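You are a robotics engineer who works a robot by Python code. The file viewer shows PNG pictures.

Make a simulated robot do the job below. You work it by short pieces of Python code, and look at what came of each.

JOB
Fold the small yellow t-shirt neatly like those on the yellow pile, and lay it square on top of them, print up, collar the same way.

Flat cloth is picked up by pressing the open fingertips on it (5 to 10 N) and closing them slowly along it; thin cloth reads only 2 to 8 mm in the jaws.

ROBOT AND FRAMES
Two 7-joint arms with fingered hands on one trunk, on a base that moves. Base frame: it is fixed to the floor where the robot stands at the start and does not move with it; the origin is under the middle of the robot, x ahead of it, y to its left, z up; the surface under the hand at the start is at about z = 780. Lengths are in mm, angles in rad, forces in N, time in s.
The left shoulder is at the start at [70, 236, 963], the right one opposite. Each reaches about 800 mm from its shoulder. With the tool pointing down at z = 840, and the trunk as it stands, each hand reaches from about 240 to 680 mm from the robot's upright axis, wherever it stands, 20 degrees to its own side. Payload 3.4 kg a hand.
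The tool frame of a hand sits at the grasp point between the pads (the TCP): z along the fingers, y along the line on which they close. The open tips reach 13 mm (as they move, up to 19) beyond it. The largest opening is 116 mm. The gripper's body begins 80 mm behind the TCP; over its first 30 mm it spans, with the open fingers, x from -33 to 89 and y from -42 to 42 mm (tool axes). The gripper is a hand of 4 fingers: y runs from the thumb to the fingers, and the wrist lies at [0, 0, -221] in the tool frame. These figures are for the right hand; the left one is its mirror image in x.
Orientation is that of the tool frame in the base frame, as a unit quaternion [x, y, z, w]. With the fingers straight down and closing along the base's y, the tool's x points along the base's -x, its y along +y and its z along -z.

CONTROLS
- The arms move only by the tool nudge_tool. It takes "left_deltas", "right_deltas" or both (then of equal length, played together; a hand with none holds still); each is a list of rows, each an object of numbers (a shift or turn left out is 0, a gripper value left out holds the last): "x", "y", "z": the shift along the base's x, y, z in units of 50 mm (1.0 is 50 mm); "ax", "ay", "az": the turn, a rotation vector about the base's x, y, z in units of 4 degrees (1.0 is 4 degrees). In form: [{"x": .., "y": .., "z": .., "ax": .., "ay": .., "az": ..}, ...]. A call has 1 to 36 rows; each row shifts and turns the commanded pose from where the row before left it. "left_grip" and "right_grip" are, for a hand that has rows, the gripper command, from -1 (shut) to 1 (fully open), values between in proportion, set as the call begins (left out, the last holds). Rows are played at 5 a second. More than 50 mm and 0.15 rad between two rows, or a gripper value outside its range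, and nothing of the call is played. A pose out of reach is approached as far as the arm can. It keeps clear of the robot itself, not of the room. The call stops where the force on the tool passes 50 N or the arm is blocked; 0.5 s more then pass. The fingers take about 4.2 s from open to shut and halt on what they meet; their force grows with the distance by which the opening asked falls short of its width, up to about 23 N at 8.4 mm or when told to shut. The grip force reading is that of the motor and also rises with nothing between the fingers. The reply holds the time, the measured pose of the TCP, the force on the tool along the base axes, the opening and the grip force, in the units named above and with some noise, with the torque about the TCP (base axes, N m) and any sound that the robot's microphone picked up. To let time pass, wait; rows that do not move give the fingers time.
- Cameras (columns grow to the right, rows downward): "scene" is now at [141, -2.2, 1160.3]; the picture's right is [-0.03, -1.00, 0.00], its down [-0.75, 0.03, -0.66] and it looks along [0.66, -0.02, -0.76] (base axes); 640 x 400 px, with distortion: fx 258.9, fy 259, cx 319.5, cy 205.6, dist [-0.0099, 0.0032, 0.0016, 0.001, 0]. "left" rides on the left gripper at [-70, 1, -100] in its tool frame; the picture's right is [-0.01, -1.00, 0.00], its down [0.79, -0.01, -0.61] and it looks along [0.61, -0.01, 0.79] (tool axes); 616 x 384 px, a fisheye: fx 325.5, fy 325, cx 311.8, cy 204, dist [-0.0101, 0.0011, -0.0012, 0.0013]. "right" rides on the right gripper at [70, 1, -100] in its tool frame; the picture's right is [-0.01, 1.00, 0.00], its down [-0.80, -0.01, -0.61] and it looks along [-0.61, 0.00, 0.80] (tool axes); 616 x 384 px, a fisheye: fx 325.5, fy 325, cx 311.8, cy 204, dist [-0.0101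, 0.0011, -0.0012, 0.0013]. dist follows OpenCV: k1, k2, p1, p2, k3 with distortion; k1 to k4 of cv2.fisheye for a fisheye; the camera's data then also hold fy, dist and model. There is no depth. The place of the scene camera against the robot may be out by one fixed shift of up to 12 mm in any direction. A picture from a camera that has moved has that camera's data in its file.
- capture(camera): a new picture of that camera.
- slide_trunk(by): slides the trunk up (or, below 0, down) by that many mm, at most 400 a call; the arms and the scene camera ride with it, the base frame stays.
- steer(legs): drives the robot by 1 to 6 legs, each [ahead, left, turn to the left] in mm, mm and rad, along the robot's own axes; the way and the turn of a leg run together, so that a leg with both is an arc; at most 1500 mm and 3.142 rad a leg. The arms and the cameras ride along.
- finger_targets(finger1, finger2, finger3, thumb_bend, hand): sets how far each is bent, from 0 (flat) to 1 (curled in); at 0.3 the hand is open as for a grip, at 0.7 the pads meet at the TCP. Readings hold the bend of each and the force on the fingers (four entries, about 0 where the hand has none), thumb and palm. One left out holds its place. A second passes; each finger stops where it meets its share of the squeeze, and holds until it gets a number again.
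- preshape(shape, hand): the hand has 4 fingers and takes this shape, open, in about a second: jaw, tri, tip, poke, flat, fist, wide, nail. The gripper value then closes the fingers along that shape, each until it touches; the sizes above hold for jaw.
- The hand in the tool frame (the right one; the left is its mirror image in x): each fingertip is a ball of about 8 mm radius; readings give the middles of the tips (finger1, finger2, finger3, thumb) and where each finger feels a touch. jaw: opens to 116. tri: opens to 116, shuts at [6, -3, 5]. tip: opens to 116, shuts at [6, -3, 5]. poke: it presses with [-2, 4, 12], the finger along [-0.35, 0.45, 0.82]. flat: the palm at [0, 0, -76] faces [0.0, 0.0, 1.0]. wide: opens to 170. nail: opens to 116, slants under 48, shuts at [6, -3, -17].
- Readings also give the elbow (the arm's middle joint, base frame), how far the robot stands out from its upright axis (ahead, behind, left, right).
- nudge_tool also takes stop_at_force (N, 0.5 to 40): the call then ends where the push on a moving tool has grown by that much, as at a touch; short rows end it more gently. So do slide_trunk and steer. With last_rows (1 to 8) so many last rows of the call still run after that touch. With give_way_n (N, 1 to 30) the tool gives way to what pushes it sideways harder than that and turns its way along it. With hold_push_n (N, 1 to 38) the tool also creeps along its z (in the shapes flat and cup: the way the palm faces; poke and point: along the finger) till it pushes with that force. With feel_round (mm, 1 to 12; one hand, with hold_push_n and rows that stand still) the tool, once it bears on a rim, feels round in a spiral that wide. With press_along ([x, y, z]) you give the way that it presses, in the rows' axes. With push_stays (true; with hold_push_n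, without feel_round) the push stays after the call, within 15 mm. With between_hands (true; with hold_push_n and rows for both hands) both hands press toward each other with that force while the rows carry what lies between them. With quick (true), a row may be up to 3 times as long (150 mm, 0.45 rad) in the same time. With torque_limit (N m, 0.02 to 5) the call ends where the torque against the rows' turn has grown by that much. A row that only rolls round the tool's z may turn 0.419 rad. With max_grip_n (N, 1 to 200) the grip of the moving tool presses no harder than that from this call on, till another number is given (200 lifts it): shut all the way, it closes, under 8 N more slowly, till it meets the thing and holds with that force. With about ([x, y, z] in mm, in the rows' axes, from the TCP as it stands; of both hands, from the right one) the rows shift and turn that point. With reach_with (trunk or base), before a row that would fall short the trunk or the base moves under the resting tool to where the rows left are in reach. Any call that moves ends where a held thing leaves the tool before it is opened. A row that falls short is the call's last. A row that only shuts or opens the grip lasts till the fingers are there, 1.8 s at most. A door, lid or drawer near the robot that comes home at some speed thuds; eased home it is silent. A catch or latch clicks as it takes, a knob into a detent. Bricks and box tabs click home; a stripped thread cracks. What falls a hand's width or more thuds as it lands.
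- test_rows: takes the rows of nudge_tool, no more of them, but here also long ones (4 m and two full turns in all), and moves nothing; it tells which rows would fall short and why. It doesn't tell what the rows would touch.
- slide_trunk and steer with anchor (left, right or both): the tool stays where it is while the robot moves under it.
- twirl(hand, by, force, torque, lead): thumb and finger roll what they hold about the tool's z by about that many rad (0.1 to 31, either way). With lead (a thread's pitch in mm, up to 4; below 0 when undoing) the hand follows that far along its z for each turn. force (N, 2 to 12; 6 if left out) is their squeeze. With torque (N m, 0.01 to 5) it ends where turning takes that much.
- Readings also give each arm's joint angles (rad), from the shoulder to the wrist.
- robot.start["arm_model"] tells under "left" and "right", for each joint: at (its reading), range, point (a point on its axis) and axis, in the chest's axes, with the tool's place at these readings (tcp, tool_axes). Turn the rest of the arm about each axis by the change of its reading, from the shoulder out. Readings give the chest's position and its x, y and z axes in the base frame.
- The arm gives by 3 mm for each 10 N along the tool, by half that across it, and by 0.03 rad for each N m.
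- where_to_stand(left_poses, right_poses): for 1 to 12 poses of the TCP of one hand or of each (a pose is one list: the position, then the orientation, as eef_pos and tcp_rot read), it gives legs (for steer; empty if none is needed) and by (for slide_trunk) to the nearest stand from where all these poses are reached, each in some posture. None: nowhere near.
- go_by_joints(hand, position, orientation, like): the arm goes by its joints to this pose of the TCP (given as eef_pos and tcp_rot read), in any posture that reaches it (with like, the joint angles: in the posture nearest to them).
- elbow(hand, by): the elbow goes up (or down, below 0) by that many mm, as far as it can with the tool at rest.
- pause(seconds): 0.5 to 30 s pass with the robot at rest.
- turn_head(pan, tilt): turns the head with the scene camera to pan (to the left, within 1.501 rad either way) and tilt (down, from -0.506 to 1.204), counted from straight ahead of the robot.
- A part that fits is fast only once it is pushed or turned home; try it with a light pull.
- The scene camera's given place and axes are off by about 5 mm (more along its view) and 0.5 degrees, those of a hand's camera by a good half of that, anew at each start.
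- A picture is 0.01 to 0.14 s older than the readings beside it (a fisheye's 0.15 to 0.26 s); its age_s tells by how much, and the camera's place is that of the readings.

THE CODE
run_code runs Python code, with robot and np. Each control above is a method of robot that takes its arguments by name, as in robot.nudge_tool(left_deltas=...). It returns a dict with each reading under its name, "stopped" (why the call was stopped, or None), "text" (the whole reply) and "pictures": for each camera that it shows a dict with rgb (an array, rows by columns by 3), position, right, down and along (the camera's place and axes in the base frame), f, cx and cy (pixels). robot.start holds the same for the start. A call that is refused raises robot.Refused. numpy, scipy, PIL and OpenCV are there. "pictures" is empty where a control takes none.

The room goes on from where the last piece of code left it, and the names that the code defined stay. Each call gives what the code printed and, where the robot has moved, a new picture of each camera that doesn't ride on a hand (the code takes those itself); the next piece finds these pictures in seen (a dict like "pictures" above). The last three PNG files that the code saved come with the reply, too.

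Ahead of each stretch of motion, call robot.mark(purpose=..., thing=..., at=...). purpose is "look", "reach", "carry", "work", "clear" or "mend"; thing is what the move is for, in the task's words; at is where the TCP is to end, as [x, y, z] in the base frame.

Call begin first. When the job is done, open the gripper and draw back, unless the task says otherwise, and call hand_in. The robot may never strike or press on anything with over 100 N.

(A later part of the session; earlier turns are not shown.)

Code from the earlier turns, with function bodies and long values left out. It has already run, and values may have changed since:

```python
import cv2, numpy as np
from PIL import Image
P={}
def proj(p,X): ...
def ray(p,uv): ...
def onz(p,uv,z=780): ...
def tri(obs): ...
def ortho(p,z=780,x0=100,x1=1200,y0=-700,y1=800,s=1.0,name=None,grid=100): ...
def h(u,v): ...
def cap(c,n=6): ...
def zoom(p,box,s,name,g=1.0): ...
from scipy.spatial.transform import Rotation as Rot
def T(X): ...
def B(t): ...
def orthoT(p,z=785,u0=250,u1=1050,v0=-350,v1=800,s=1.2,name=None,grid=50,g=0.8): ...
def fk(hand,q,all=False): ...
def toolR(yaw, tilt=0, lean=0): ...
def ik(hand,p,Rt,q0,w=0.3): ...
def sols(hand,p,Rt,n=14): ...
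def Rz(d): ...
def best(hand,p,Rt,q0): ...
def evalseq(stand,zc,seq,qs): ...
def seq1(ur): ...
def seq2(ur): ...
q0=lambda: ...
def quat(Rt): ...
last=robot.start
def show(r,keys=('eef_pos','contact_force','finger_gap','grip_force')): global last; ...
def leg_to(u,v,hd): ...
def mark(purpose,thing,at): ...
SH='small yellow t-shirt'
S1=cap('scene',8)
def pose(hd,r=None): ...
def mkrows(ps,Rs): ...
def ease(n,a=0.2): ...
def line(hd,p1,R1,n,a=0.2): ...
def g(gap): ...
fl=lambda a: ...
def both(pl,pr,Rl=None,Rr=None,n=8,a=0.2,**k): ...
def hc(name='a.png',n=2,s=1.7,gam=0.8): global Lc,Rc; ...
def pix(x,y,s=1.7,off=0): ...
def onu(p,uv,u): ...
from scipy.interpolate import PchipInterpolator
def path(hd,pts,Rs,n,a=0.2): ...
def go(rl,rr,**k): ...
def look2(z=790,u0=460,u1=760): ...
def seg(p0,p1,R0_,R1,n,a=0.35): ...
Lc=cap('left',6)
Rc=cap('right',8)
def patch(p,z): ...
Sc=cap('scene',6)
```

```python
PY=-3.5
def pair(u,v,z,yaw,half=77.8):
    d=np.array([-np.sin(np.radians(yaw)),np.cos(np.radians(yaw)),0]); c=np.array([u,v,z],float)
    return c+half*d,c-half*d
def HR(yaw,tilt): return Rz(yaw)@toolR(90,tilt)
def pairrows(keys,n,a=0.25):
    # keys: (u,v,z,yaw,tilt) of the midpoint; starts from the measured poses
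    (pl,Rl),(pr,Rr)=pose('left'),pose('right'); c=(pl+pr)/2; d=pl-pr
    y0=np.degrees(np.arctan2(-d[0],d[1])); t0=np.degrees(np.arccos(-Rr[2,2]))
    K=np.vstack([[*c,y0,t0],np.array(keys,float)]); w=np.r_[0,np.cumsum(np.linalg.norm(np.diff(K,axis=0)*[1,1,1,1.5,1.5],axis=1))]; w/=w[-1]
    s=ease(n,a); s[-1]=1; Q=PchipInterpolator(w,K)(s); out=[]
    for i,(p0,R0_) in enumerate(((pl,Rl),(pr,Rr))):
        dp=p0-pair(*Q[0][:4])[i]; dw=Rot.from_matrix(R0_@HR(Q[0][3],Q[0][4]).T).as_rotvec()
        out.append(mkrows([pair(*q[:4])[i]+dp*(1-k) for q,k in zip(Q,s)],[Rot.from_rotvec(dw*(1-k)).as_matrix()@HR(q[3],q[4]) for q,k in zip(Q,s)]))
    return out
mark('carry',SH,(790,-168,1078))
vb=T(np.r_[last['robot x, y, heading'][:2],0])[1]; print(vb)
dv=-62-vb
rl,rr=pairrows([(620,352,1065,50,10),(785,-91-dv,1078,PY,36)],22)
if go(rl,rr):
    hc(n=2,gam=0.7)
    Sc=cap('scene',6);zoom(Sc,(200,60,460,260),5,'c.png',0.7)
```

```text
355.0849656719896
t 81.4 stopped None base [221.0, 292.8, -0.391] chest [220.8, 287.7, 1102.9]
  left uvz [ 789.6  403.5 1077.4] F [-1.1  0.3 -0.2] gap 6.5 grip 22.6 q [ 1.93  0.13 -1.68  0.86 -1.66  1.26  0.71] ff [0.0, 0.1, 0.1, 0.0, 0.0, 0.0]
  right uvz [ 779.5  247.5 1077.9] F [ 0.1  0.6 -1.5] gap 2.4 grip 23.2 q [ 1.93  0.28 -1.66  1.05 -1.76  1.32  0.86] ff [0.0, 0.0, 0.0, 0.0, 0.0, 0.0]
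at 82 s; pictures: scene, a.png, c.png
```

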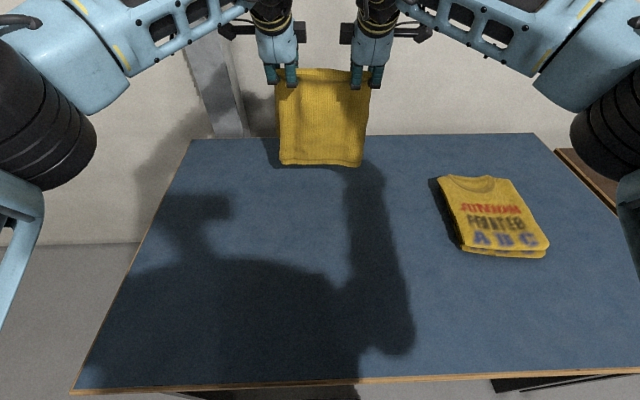

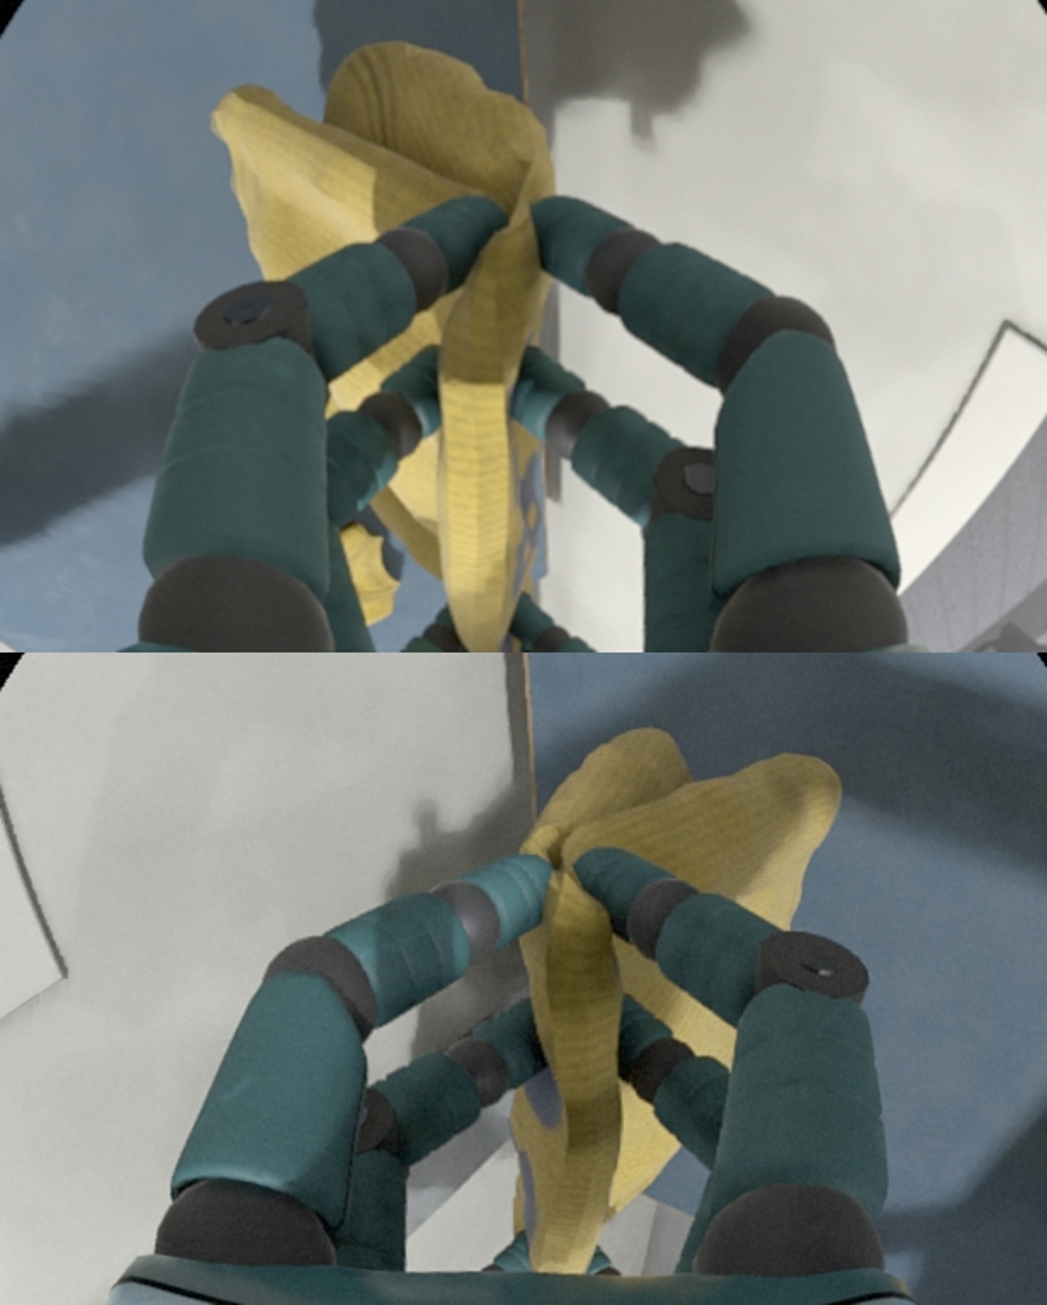

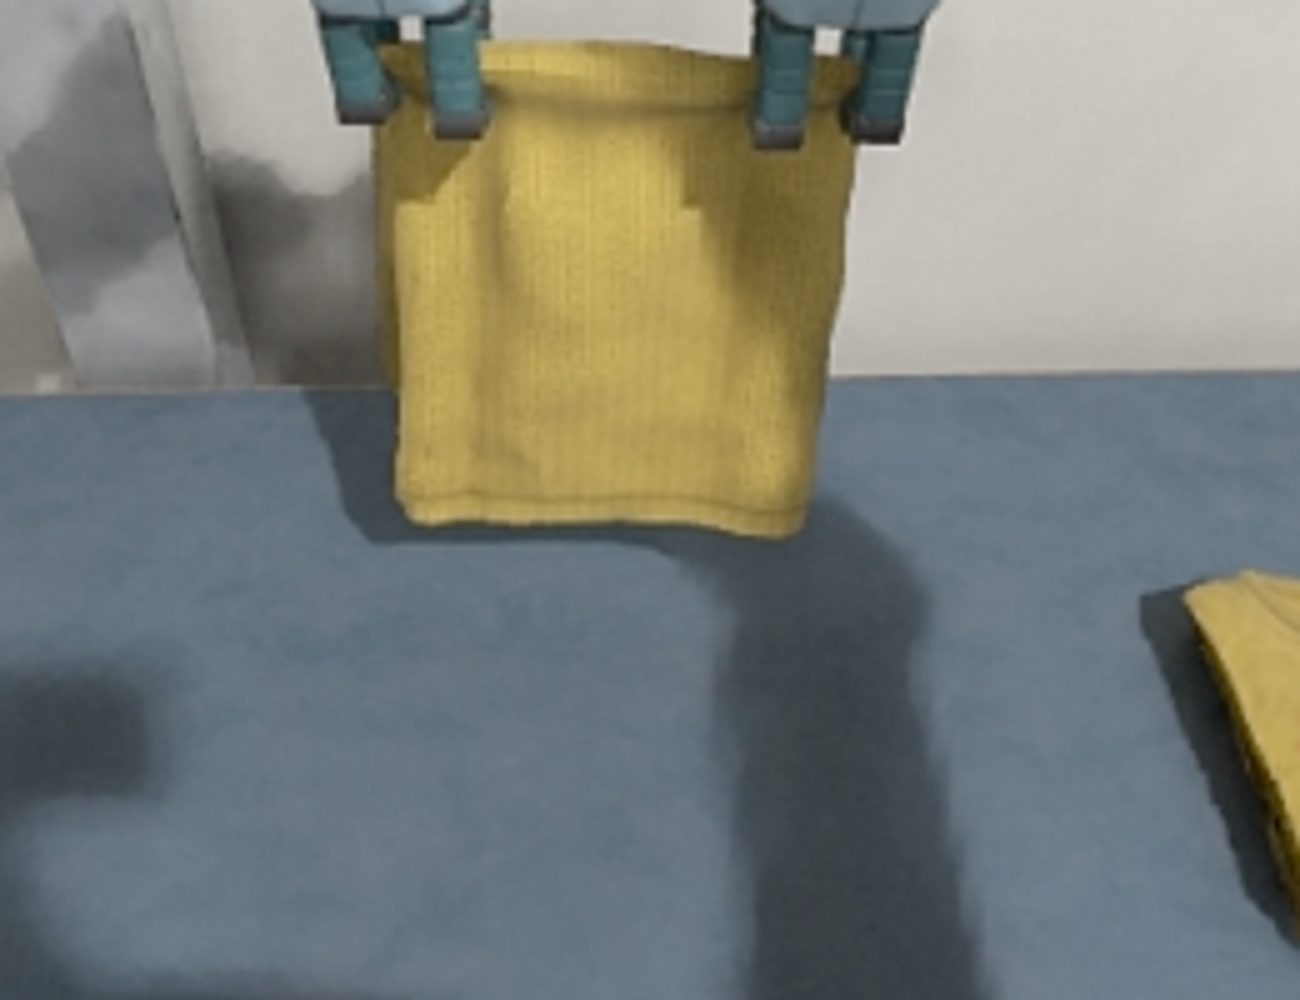

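```python
r=robot.capture(camera='scene'); print(r.get('time_s'), last['time_s'], last['robot x, y, heading'])
Sc=cap('scene',4);Lc=cap('left',3);Rc=cap('right',3)
XL,e=tri([(Sc,(283,164.5)),(Lc,pix(213,125))]);print('hem L',T(XL),e)
XR,e=tri([(Sc,(357,167)),(Rc,pix(841,790,off=384))]);print('hem R',T(XR),e)
if min(XL[2],XR[2])>845:
    mark('carry',SH,(780,-169,1078))
    lg=leg_to(95,-62,0);print(lg)
    show(robot.steer(legs=[lg]))
    hc(n=2,gam=0.7)
    Sc=cap('scene',6);zoom(Sc,(200,60,460,280),5,'c.png',0.7)
    orthoT(Sc,z=814,u0=470,u1=820,v0=-250,v1=80,s=2.5,name='b.png')
```

```text
None 81.4 [221.0, 292.8, -0.391]
hem L [748.16 424.39 867.72] [np.float64(1.2459080085352545), np.float64(1.245908008535264)]
hem R [741.05 236.64 862.25] [np.float64(3.4893215819164727), np.float64(3.489321581916552)]
[2.9684769960970607, -417.0842924719608, 0.0]
t 84.7 stopped None base [56.1, -94.5, -0.4] chest [62.5, -99.1, 1102.9]
  left uvz [ 791.3  -17.4 1077.6] F [-0.9  0.9 -0.2] gap 6.5 grip 22.8 q [ 1.93  0.13 -1.68  0.86 -1.66  1.26  0.71] ff [0.0, 0.1, 0.0, 0.0, 0.0, 0.1]
  right uvz [ 780.5 -173.6 1078.1] F [-0.3  1.2 -1.4] gap 2.4 grip 23.1 q [ 1.93  0.28 -1.65  1.05 -1.75  1.33  0.86] ff [0.1, 0.0, 0.0, 0.0, 0.0, 0.0]
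at 86 s; pictures: scene, a.png, c.png, b.png
```

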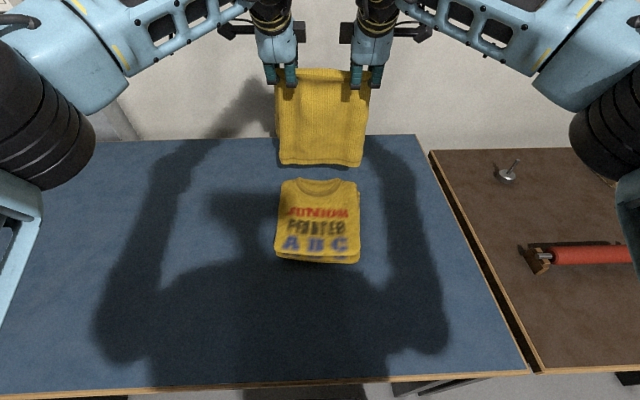

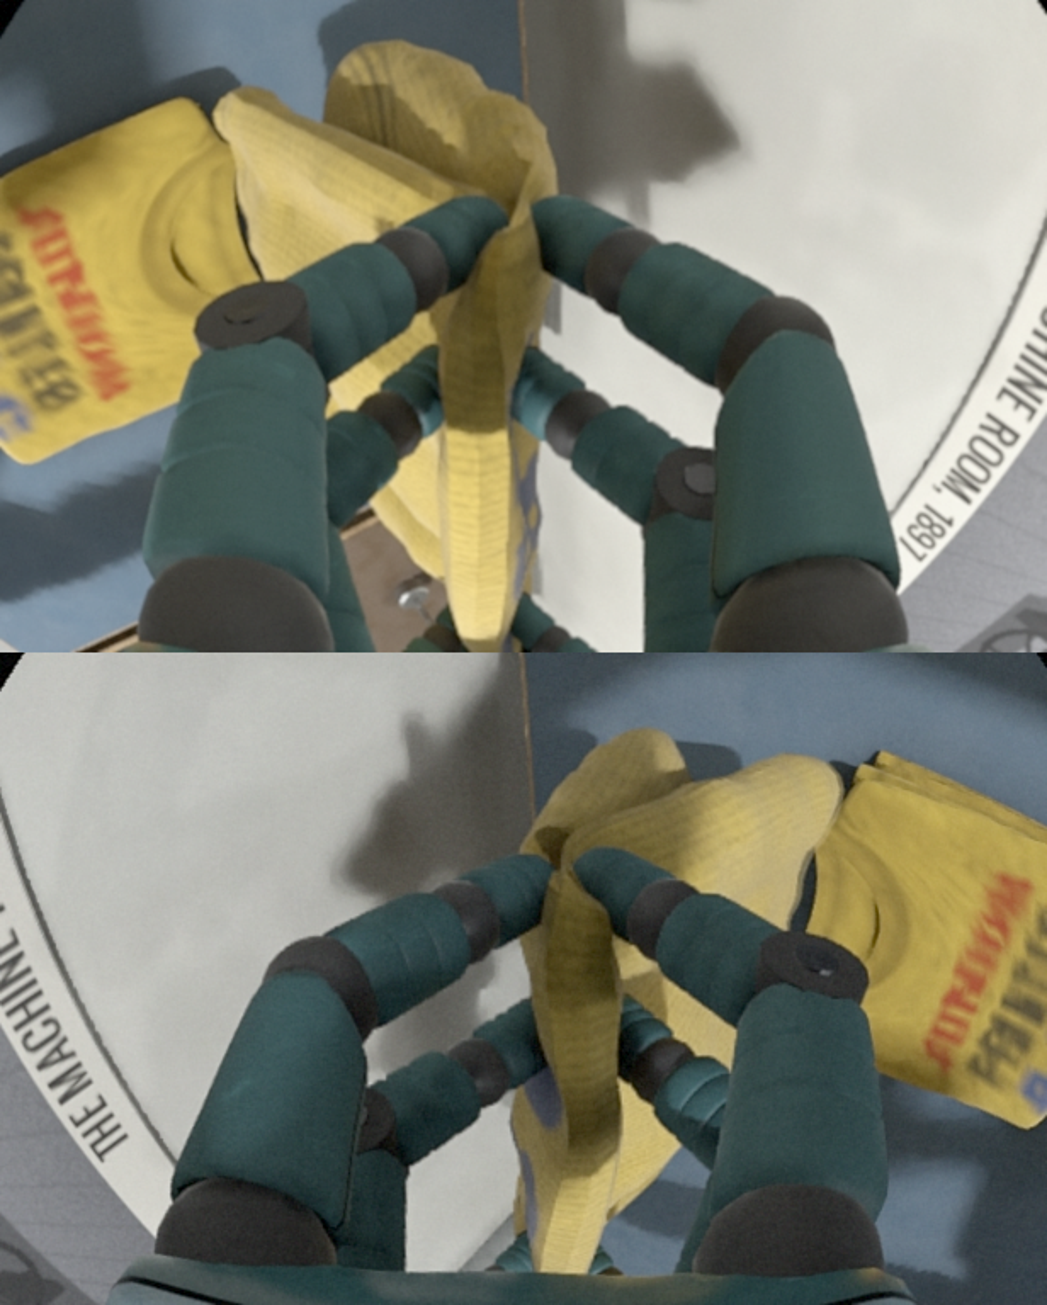

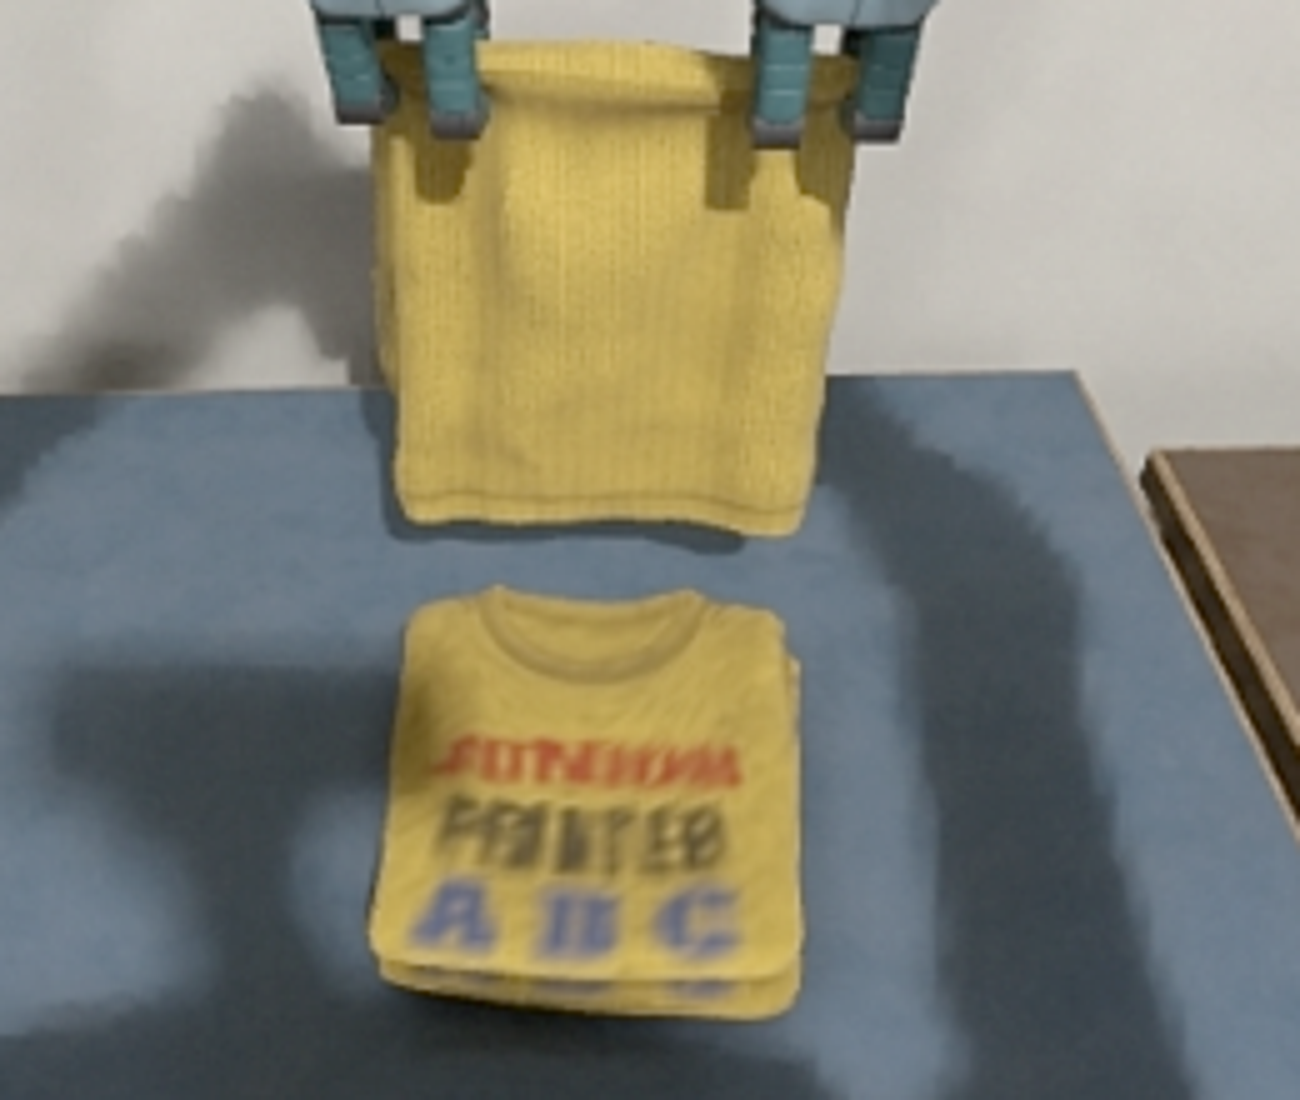

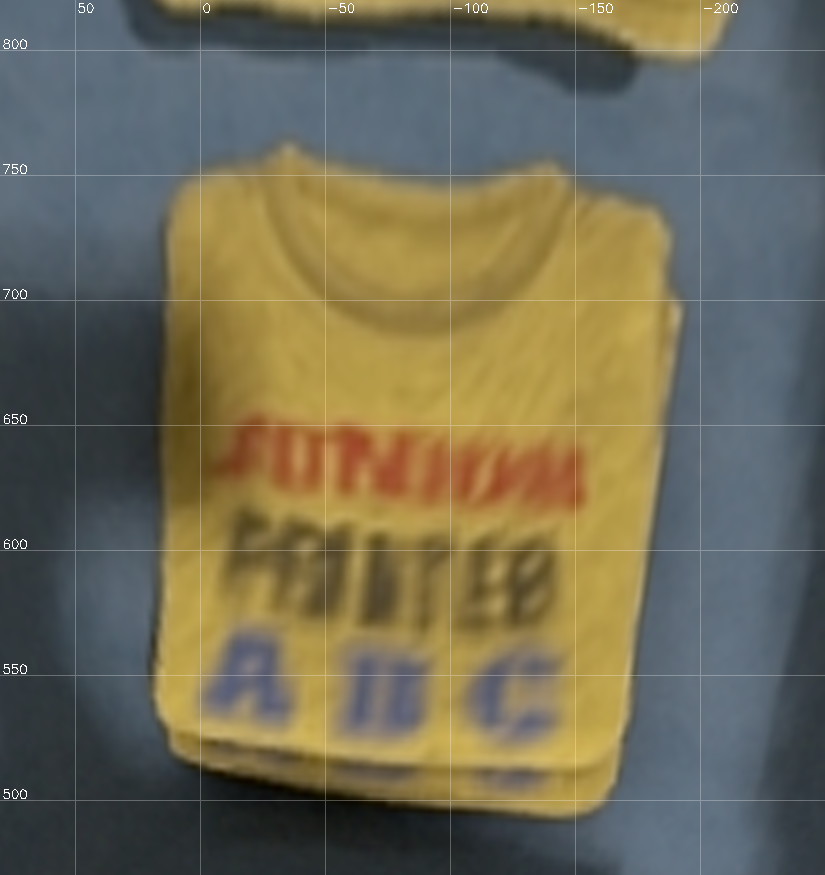

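```python
ax=lambda u,off=0: -82-0.056*(u-637)+off
PY=-3.3
mark('carry',SH,(536,-154,845))
keys=[(803,ax(803,-3),1045,PY,36),(800,ax(800,-3),1018,PY,36),(760,ax(760,-2),1011,PY,37),(700,ax(700,-2),984,PY,39),(640,ax(640,-1),941,PY,41)]
rl,rr=pairrows(keys,22,0.2)
if go(rl,rr):
    hc(n=2,gam=0.7)
    Sc=cap('scene',6);zoom(Sc,(200,100,460,300),5,'c.png',0.7)
```

```text
t 91.2 stopped None base [56.0, -94.6, -0.4] chest [61.9, -98.1, 1103.3]
  left uvz [644.7  -4.8 941. ] F [-0.4  0.7  0.1] gap 6.1 grip 23.0 q [ 1.89  0.54 -1.88  1.95 -2.1   1.22  1.51] ff [0.1, 0.1, 0.1, 0.0, 0.0, 0.0]
  right uvz [ 635.7 -160.3  941.2] F [-0.2  0.2 -1.3] gap 2.4 grip 23.3 q [ 1.84  0.61 -1.82  2.   -2.14  1.33  1.56] ff [0.0, 0.0, 0.0, 0.1, 0.0, 0.0]
at 91 s; pictures: scene, a.png, c.png
```

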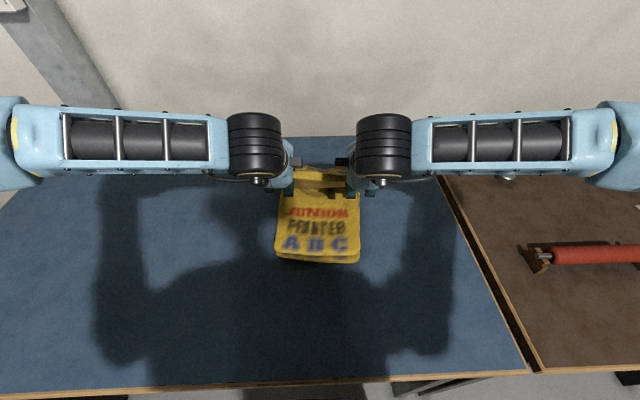

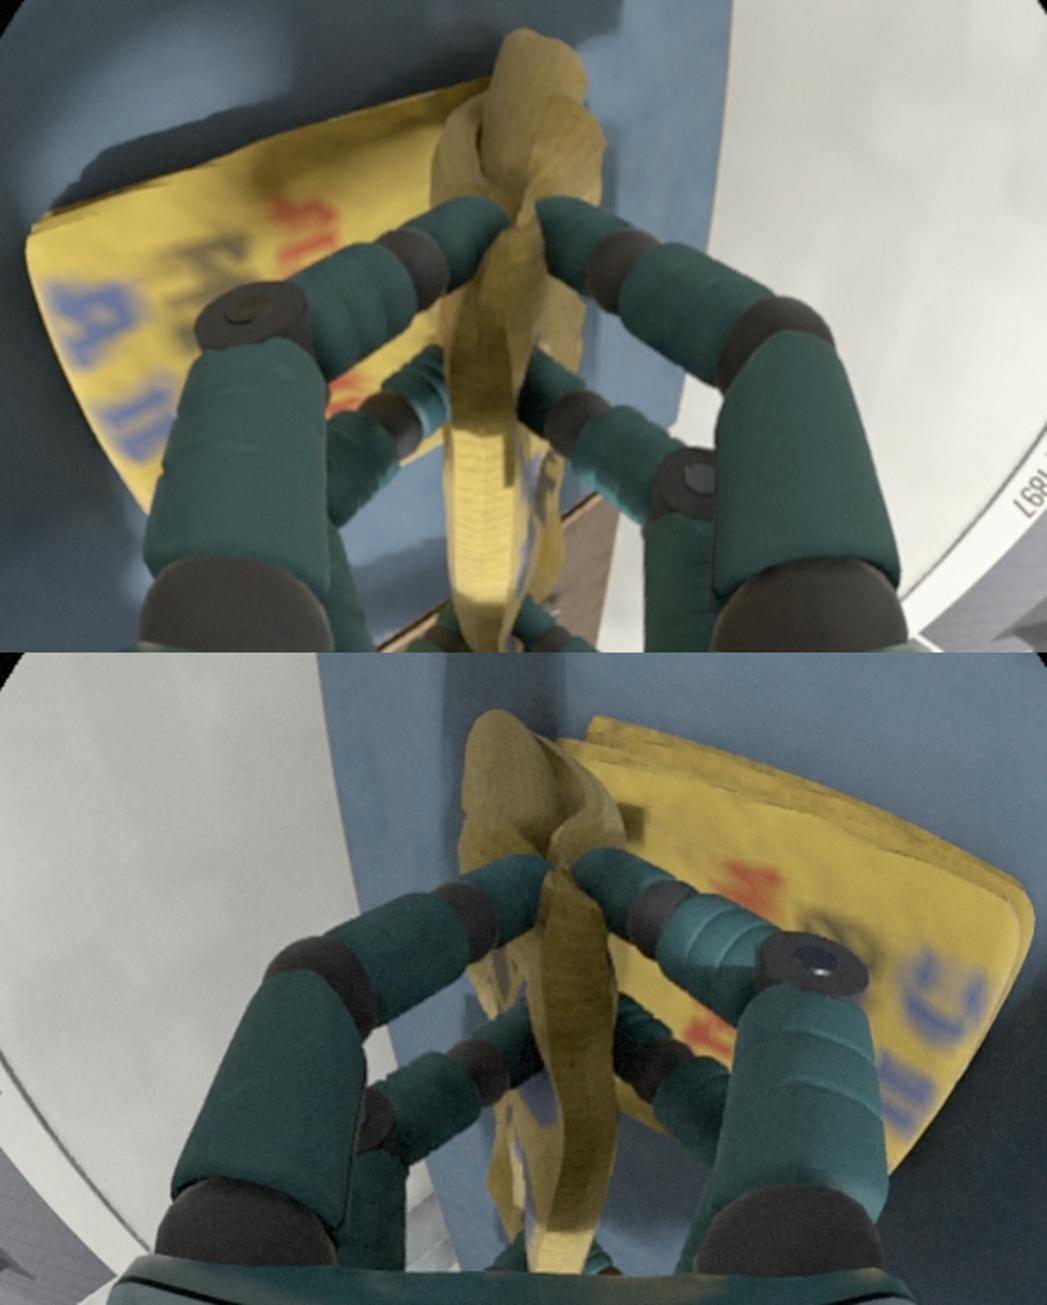

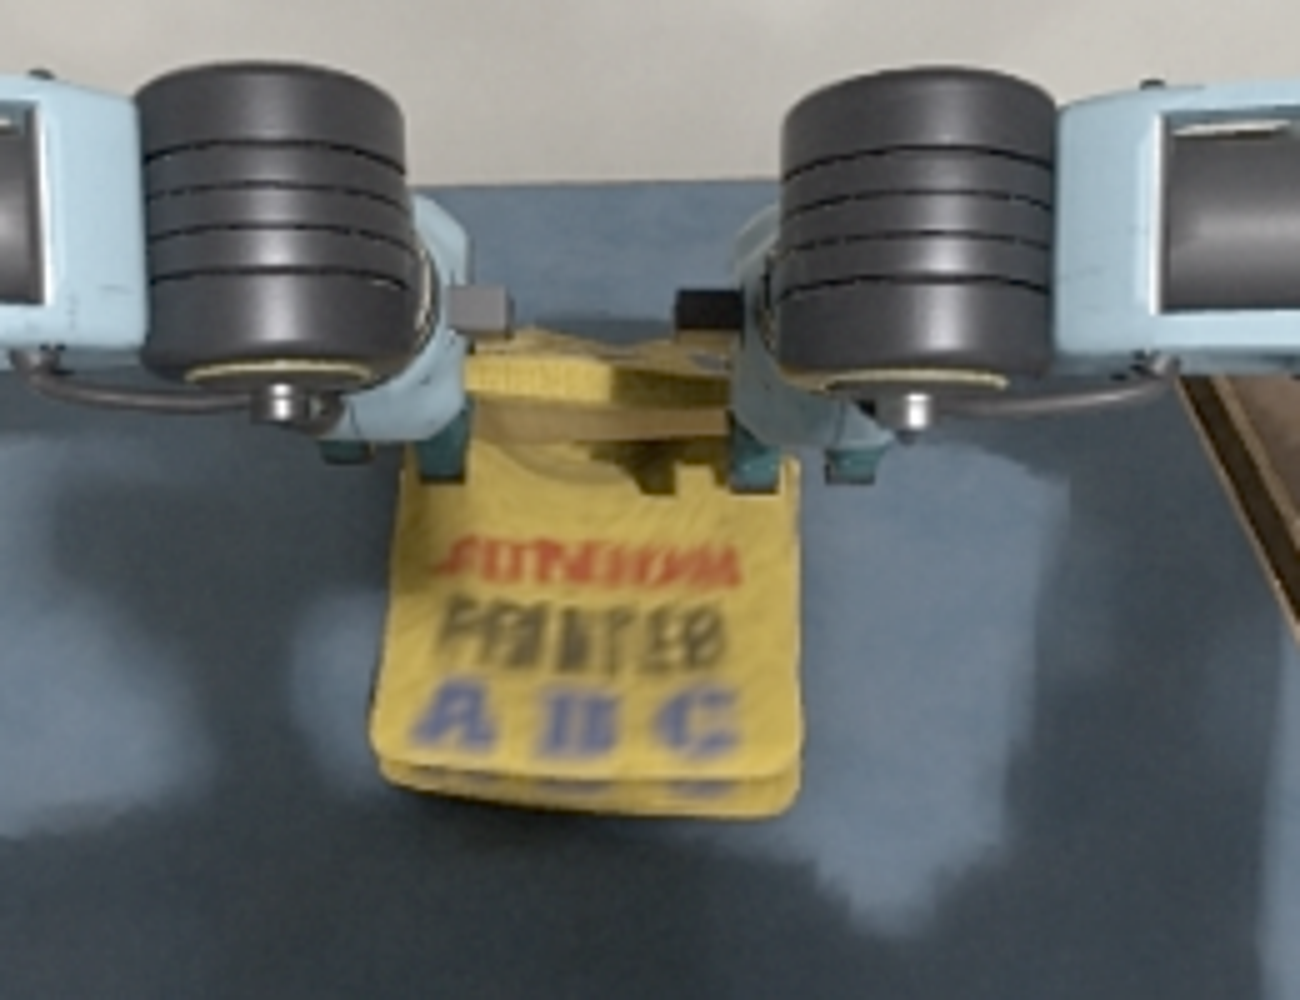

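```python
rl,rr=pairrows([(585,ax(585,-1),893,PY,44),(545,ax(545,-1),848,PY,47)],12,0.3)
if go(rl,rr):
    hc(n=3,gam=0.7)
    Sc=cap('scene',6);zoom(Sc,(200,120,460,320),5,'c.png',0.7)
    Image.fromarray(np.hstack([orthoT(p,z=835,u0=470,u1=820,v0=-230,v1=70,s=1.5) for p in(Lc,Sc,Rc)])).save('b.png')
```

```text
t 94.1 stopped None base [56.0, -94.6, -0.4] chest [61.5, -97.8, 1102.9]
  left uvz [549.5  -0.  848.6] F [0.1 0.8 0.8] gap 6.1 grip 23.2 q [ 1.73  0.54 -2.08  2.29 -2.6   1.38  1.96] ff [0.0, 0.0, 0.0, 0.1, 0.0, 0.2]
  right uvz [ 540.4 -155.3  847.7] F [ 0.3  0.5 -1.4] gap 2.4 grip 23.0 q [ 1.66  0.56 -2.04  2.31 -2.6   1.51  2.  ] ff [0.1, 0.0, 0.1, 0.1, 0.0, 0.0]
at 98 s; pictures: scene, a.png, c.png, b.png
```

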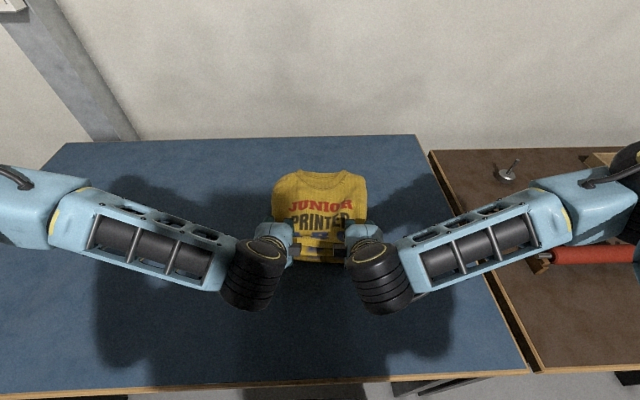

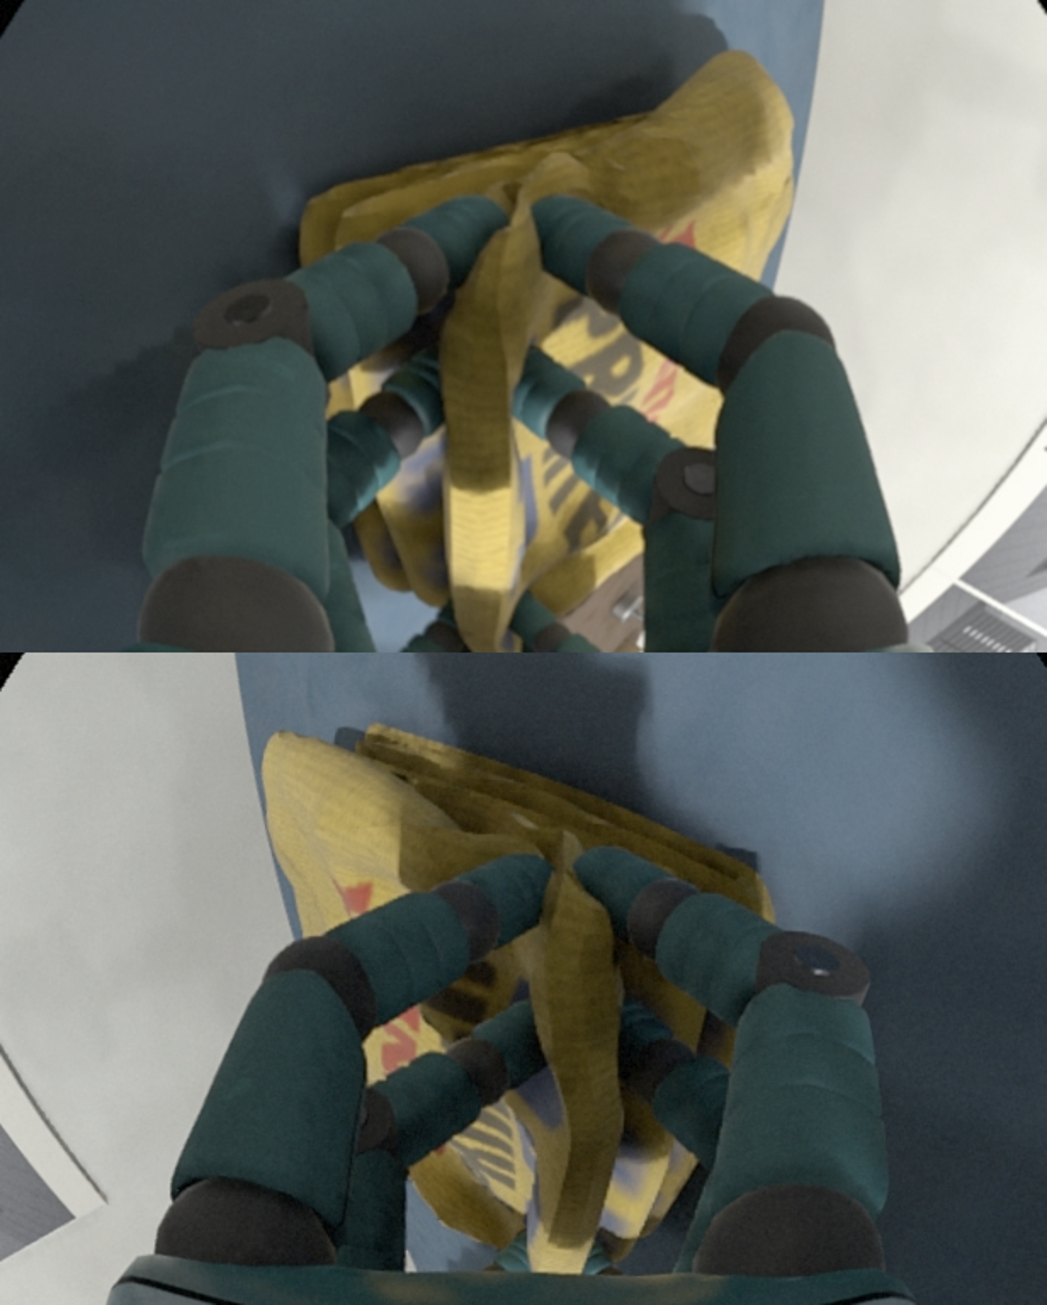

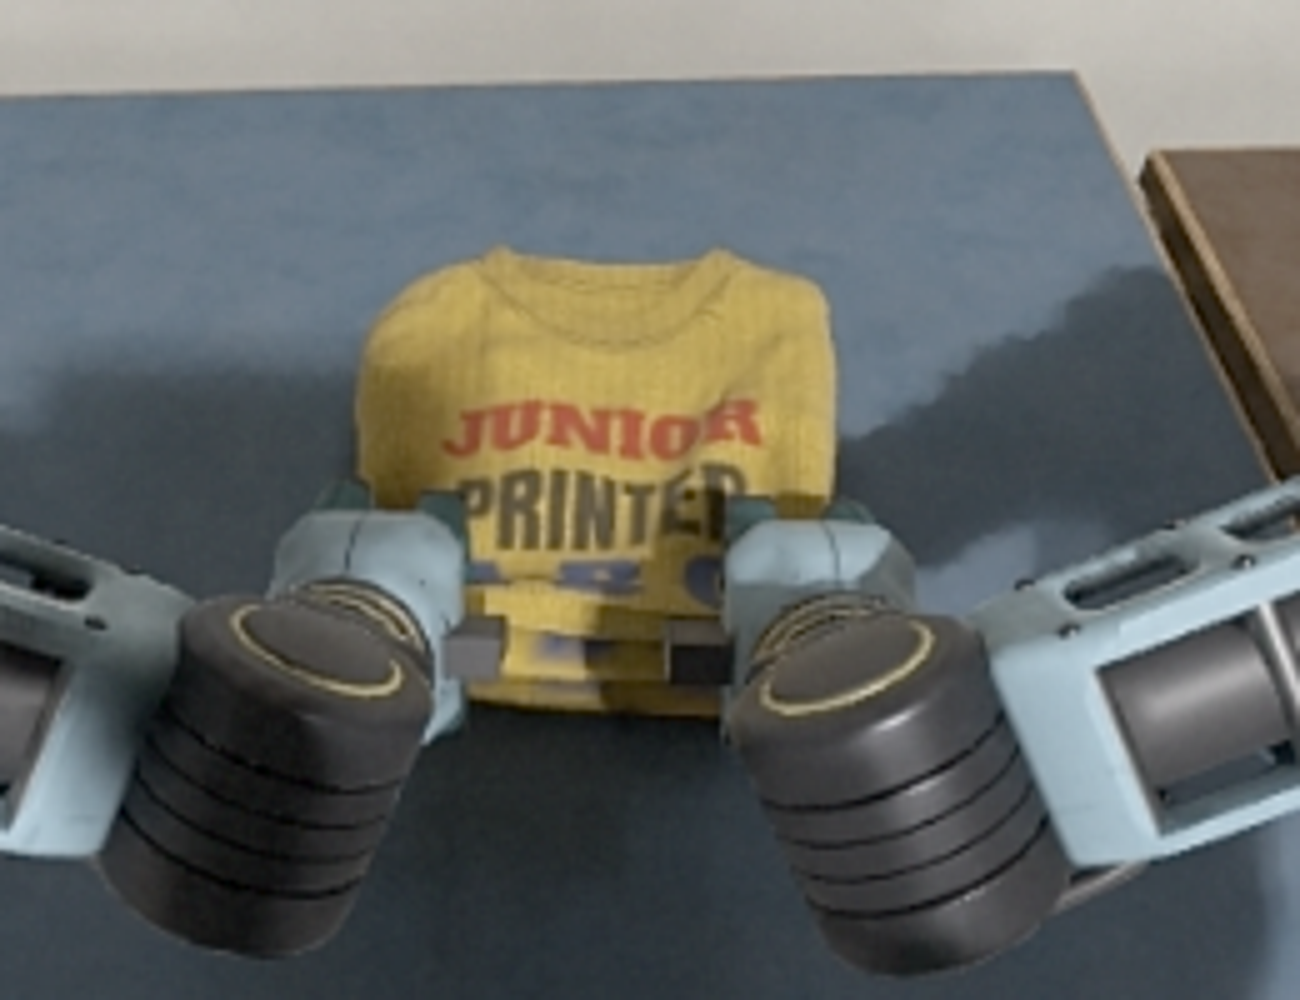

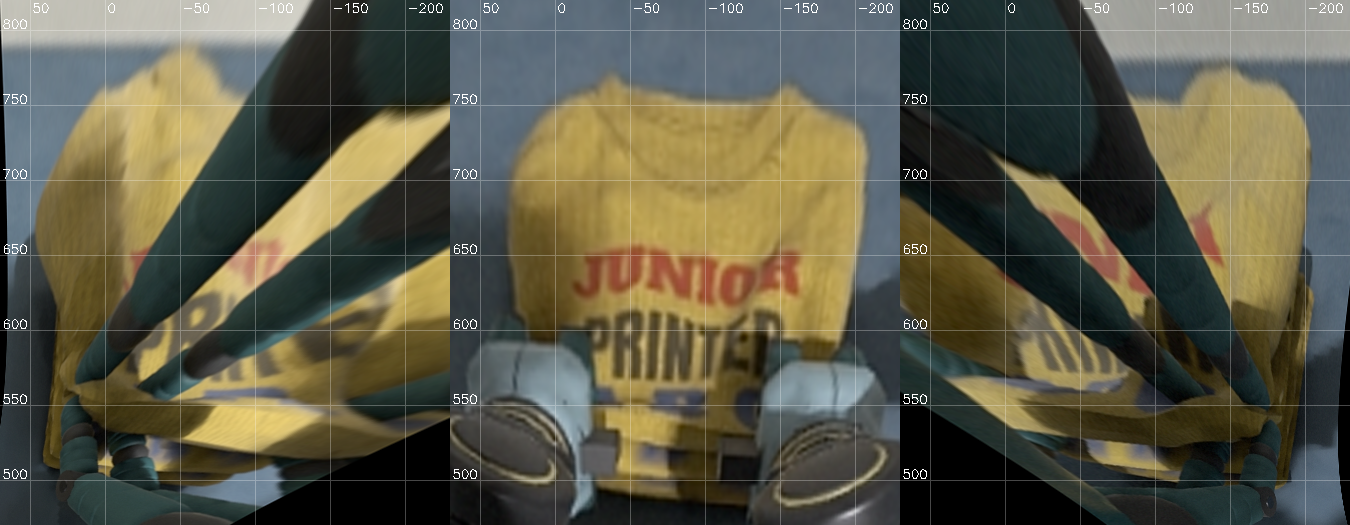

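```python
rl,rr=pairrows([(539,ax(539,-1),845,PY,48)],3,0.4)
go(rl,rr)
mark('clear',SH,(470,-175,935))
(pl,Rl),(pr,Rr)=pose('left'),pose('right')
rl=[{}]*5+path('left',[pl+[-38,2,9],pl+[-62,10,45],pl+[-55,30,105]],[HR(PY,48),HR(PY,40),HR(PY,25)],12,0.25)
rr=[{}]*5+path('right',[pr+[-38,2,9],pr+[-62,-2,45],pr+[-55,-22,105]],[HR(PY,48),HR(PY,40),HR(PY,25)],12,0.25)
go(rl,rr,left_grip=g(36),right_grip=g(36))
hc(n=3,gam=0.7)
Sc=cap('scene',6);zoom(Sc,(200,120,460,320),5,'c.png',0.7)
Image.fromarray(np.hstack([orthoT(p,z=835,u0=470,u1=820,v0=-230,v1=70,s=1.5) for p in(Lc,Sc,Rc)])).save('b.png')
```

```text
t 101.4 stopped None base [56.1, -94.6, -0.4] chest [61.5, -97.8, 1102.9]
  left uvz [543.2   0.3 844.3] F [-0.1  1.5  0.1] gap 6.1 grip 23.3 q [ 1.71  0.53 -2.1   2.31 -2.64  1.41  2.  ] ff [0.0, 0.0, 0.0, 0.0, 0.1, 0.0]
  right uvz [ 534.8 -154.9  845.5] F [ 0.3  1.  -0.3] gap 2.4 grip 23.0 q [ 1.64  0.55 -2.05  2.33 -2.63  1.54  2.02] ff [0.1, 0.0, 0.0, 0.0, 0.0, 0.1]
t 106.0 stopped None base [56.0, -94.6, -0.4] chest [61.1, -97.6, 1100.2]
  left uvz [488.   30.4 949.4] F [-0.8  0.9  0.1] gap 36.0 grip 0.0 q [ 1.94  0.78 -1.71  2.38 -1.75  1.46  1.56] ff [0.1, 0.0, 0.1, 0.0, 0.0, 0.1]
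  right uvz [ 479.5 -177.   950.7] F [ 0.5  0.4 -1.1] gap 35.0 grip 0.0 q [ 1.83  0.78 -1.6   2.4  -1.77  1.58  1.68] ff [0.0, 0.1, 0.0, 0.0, 0.1, 0.1]
at 106 s; pictures: scene, a.png, c.png, b.png
```

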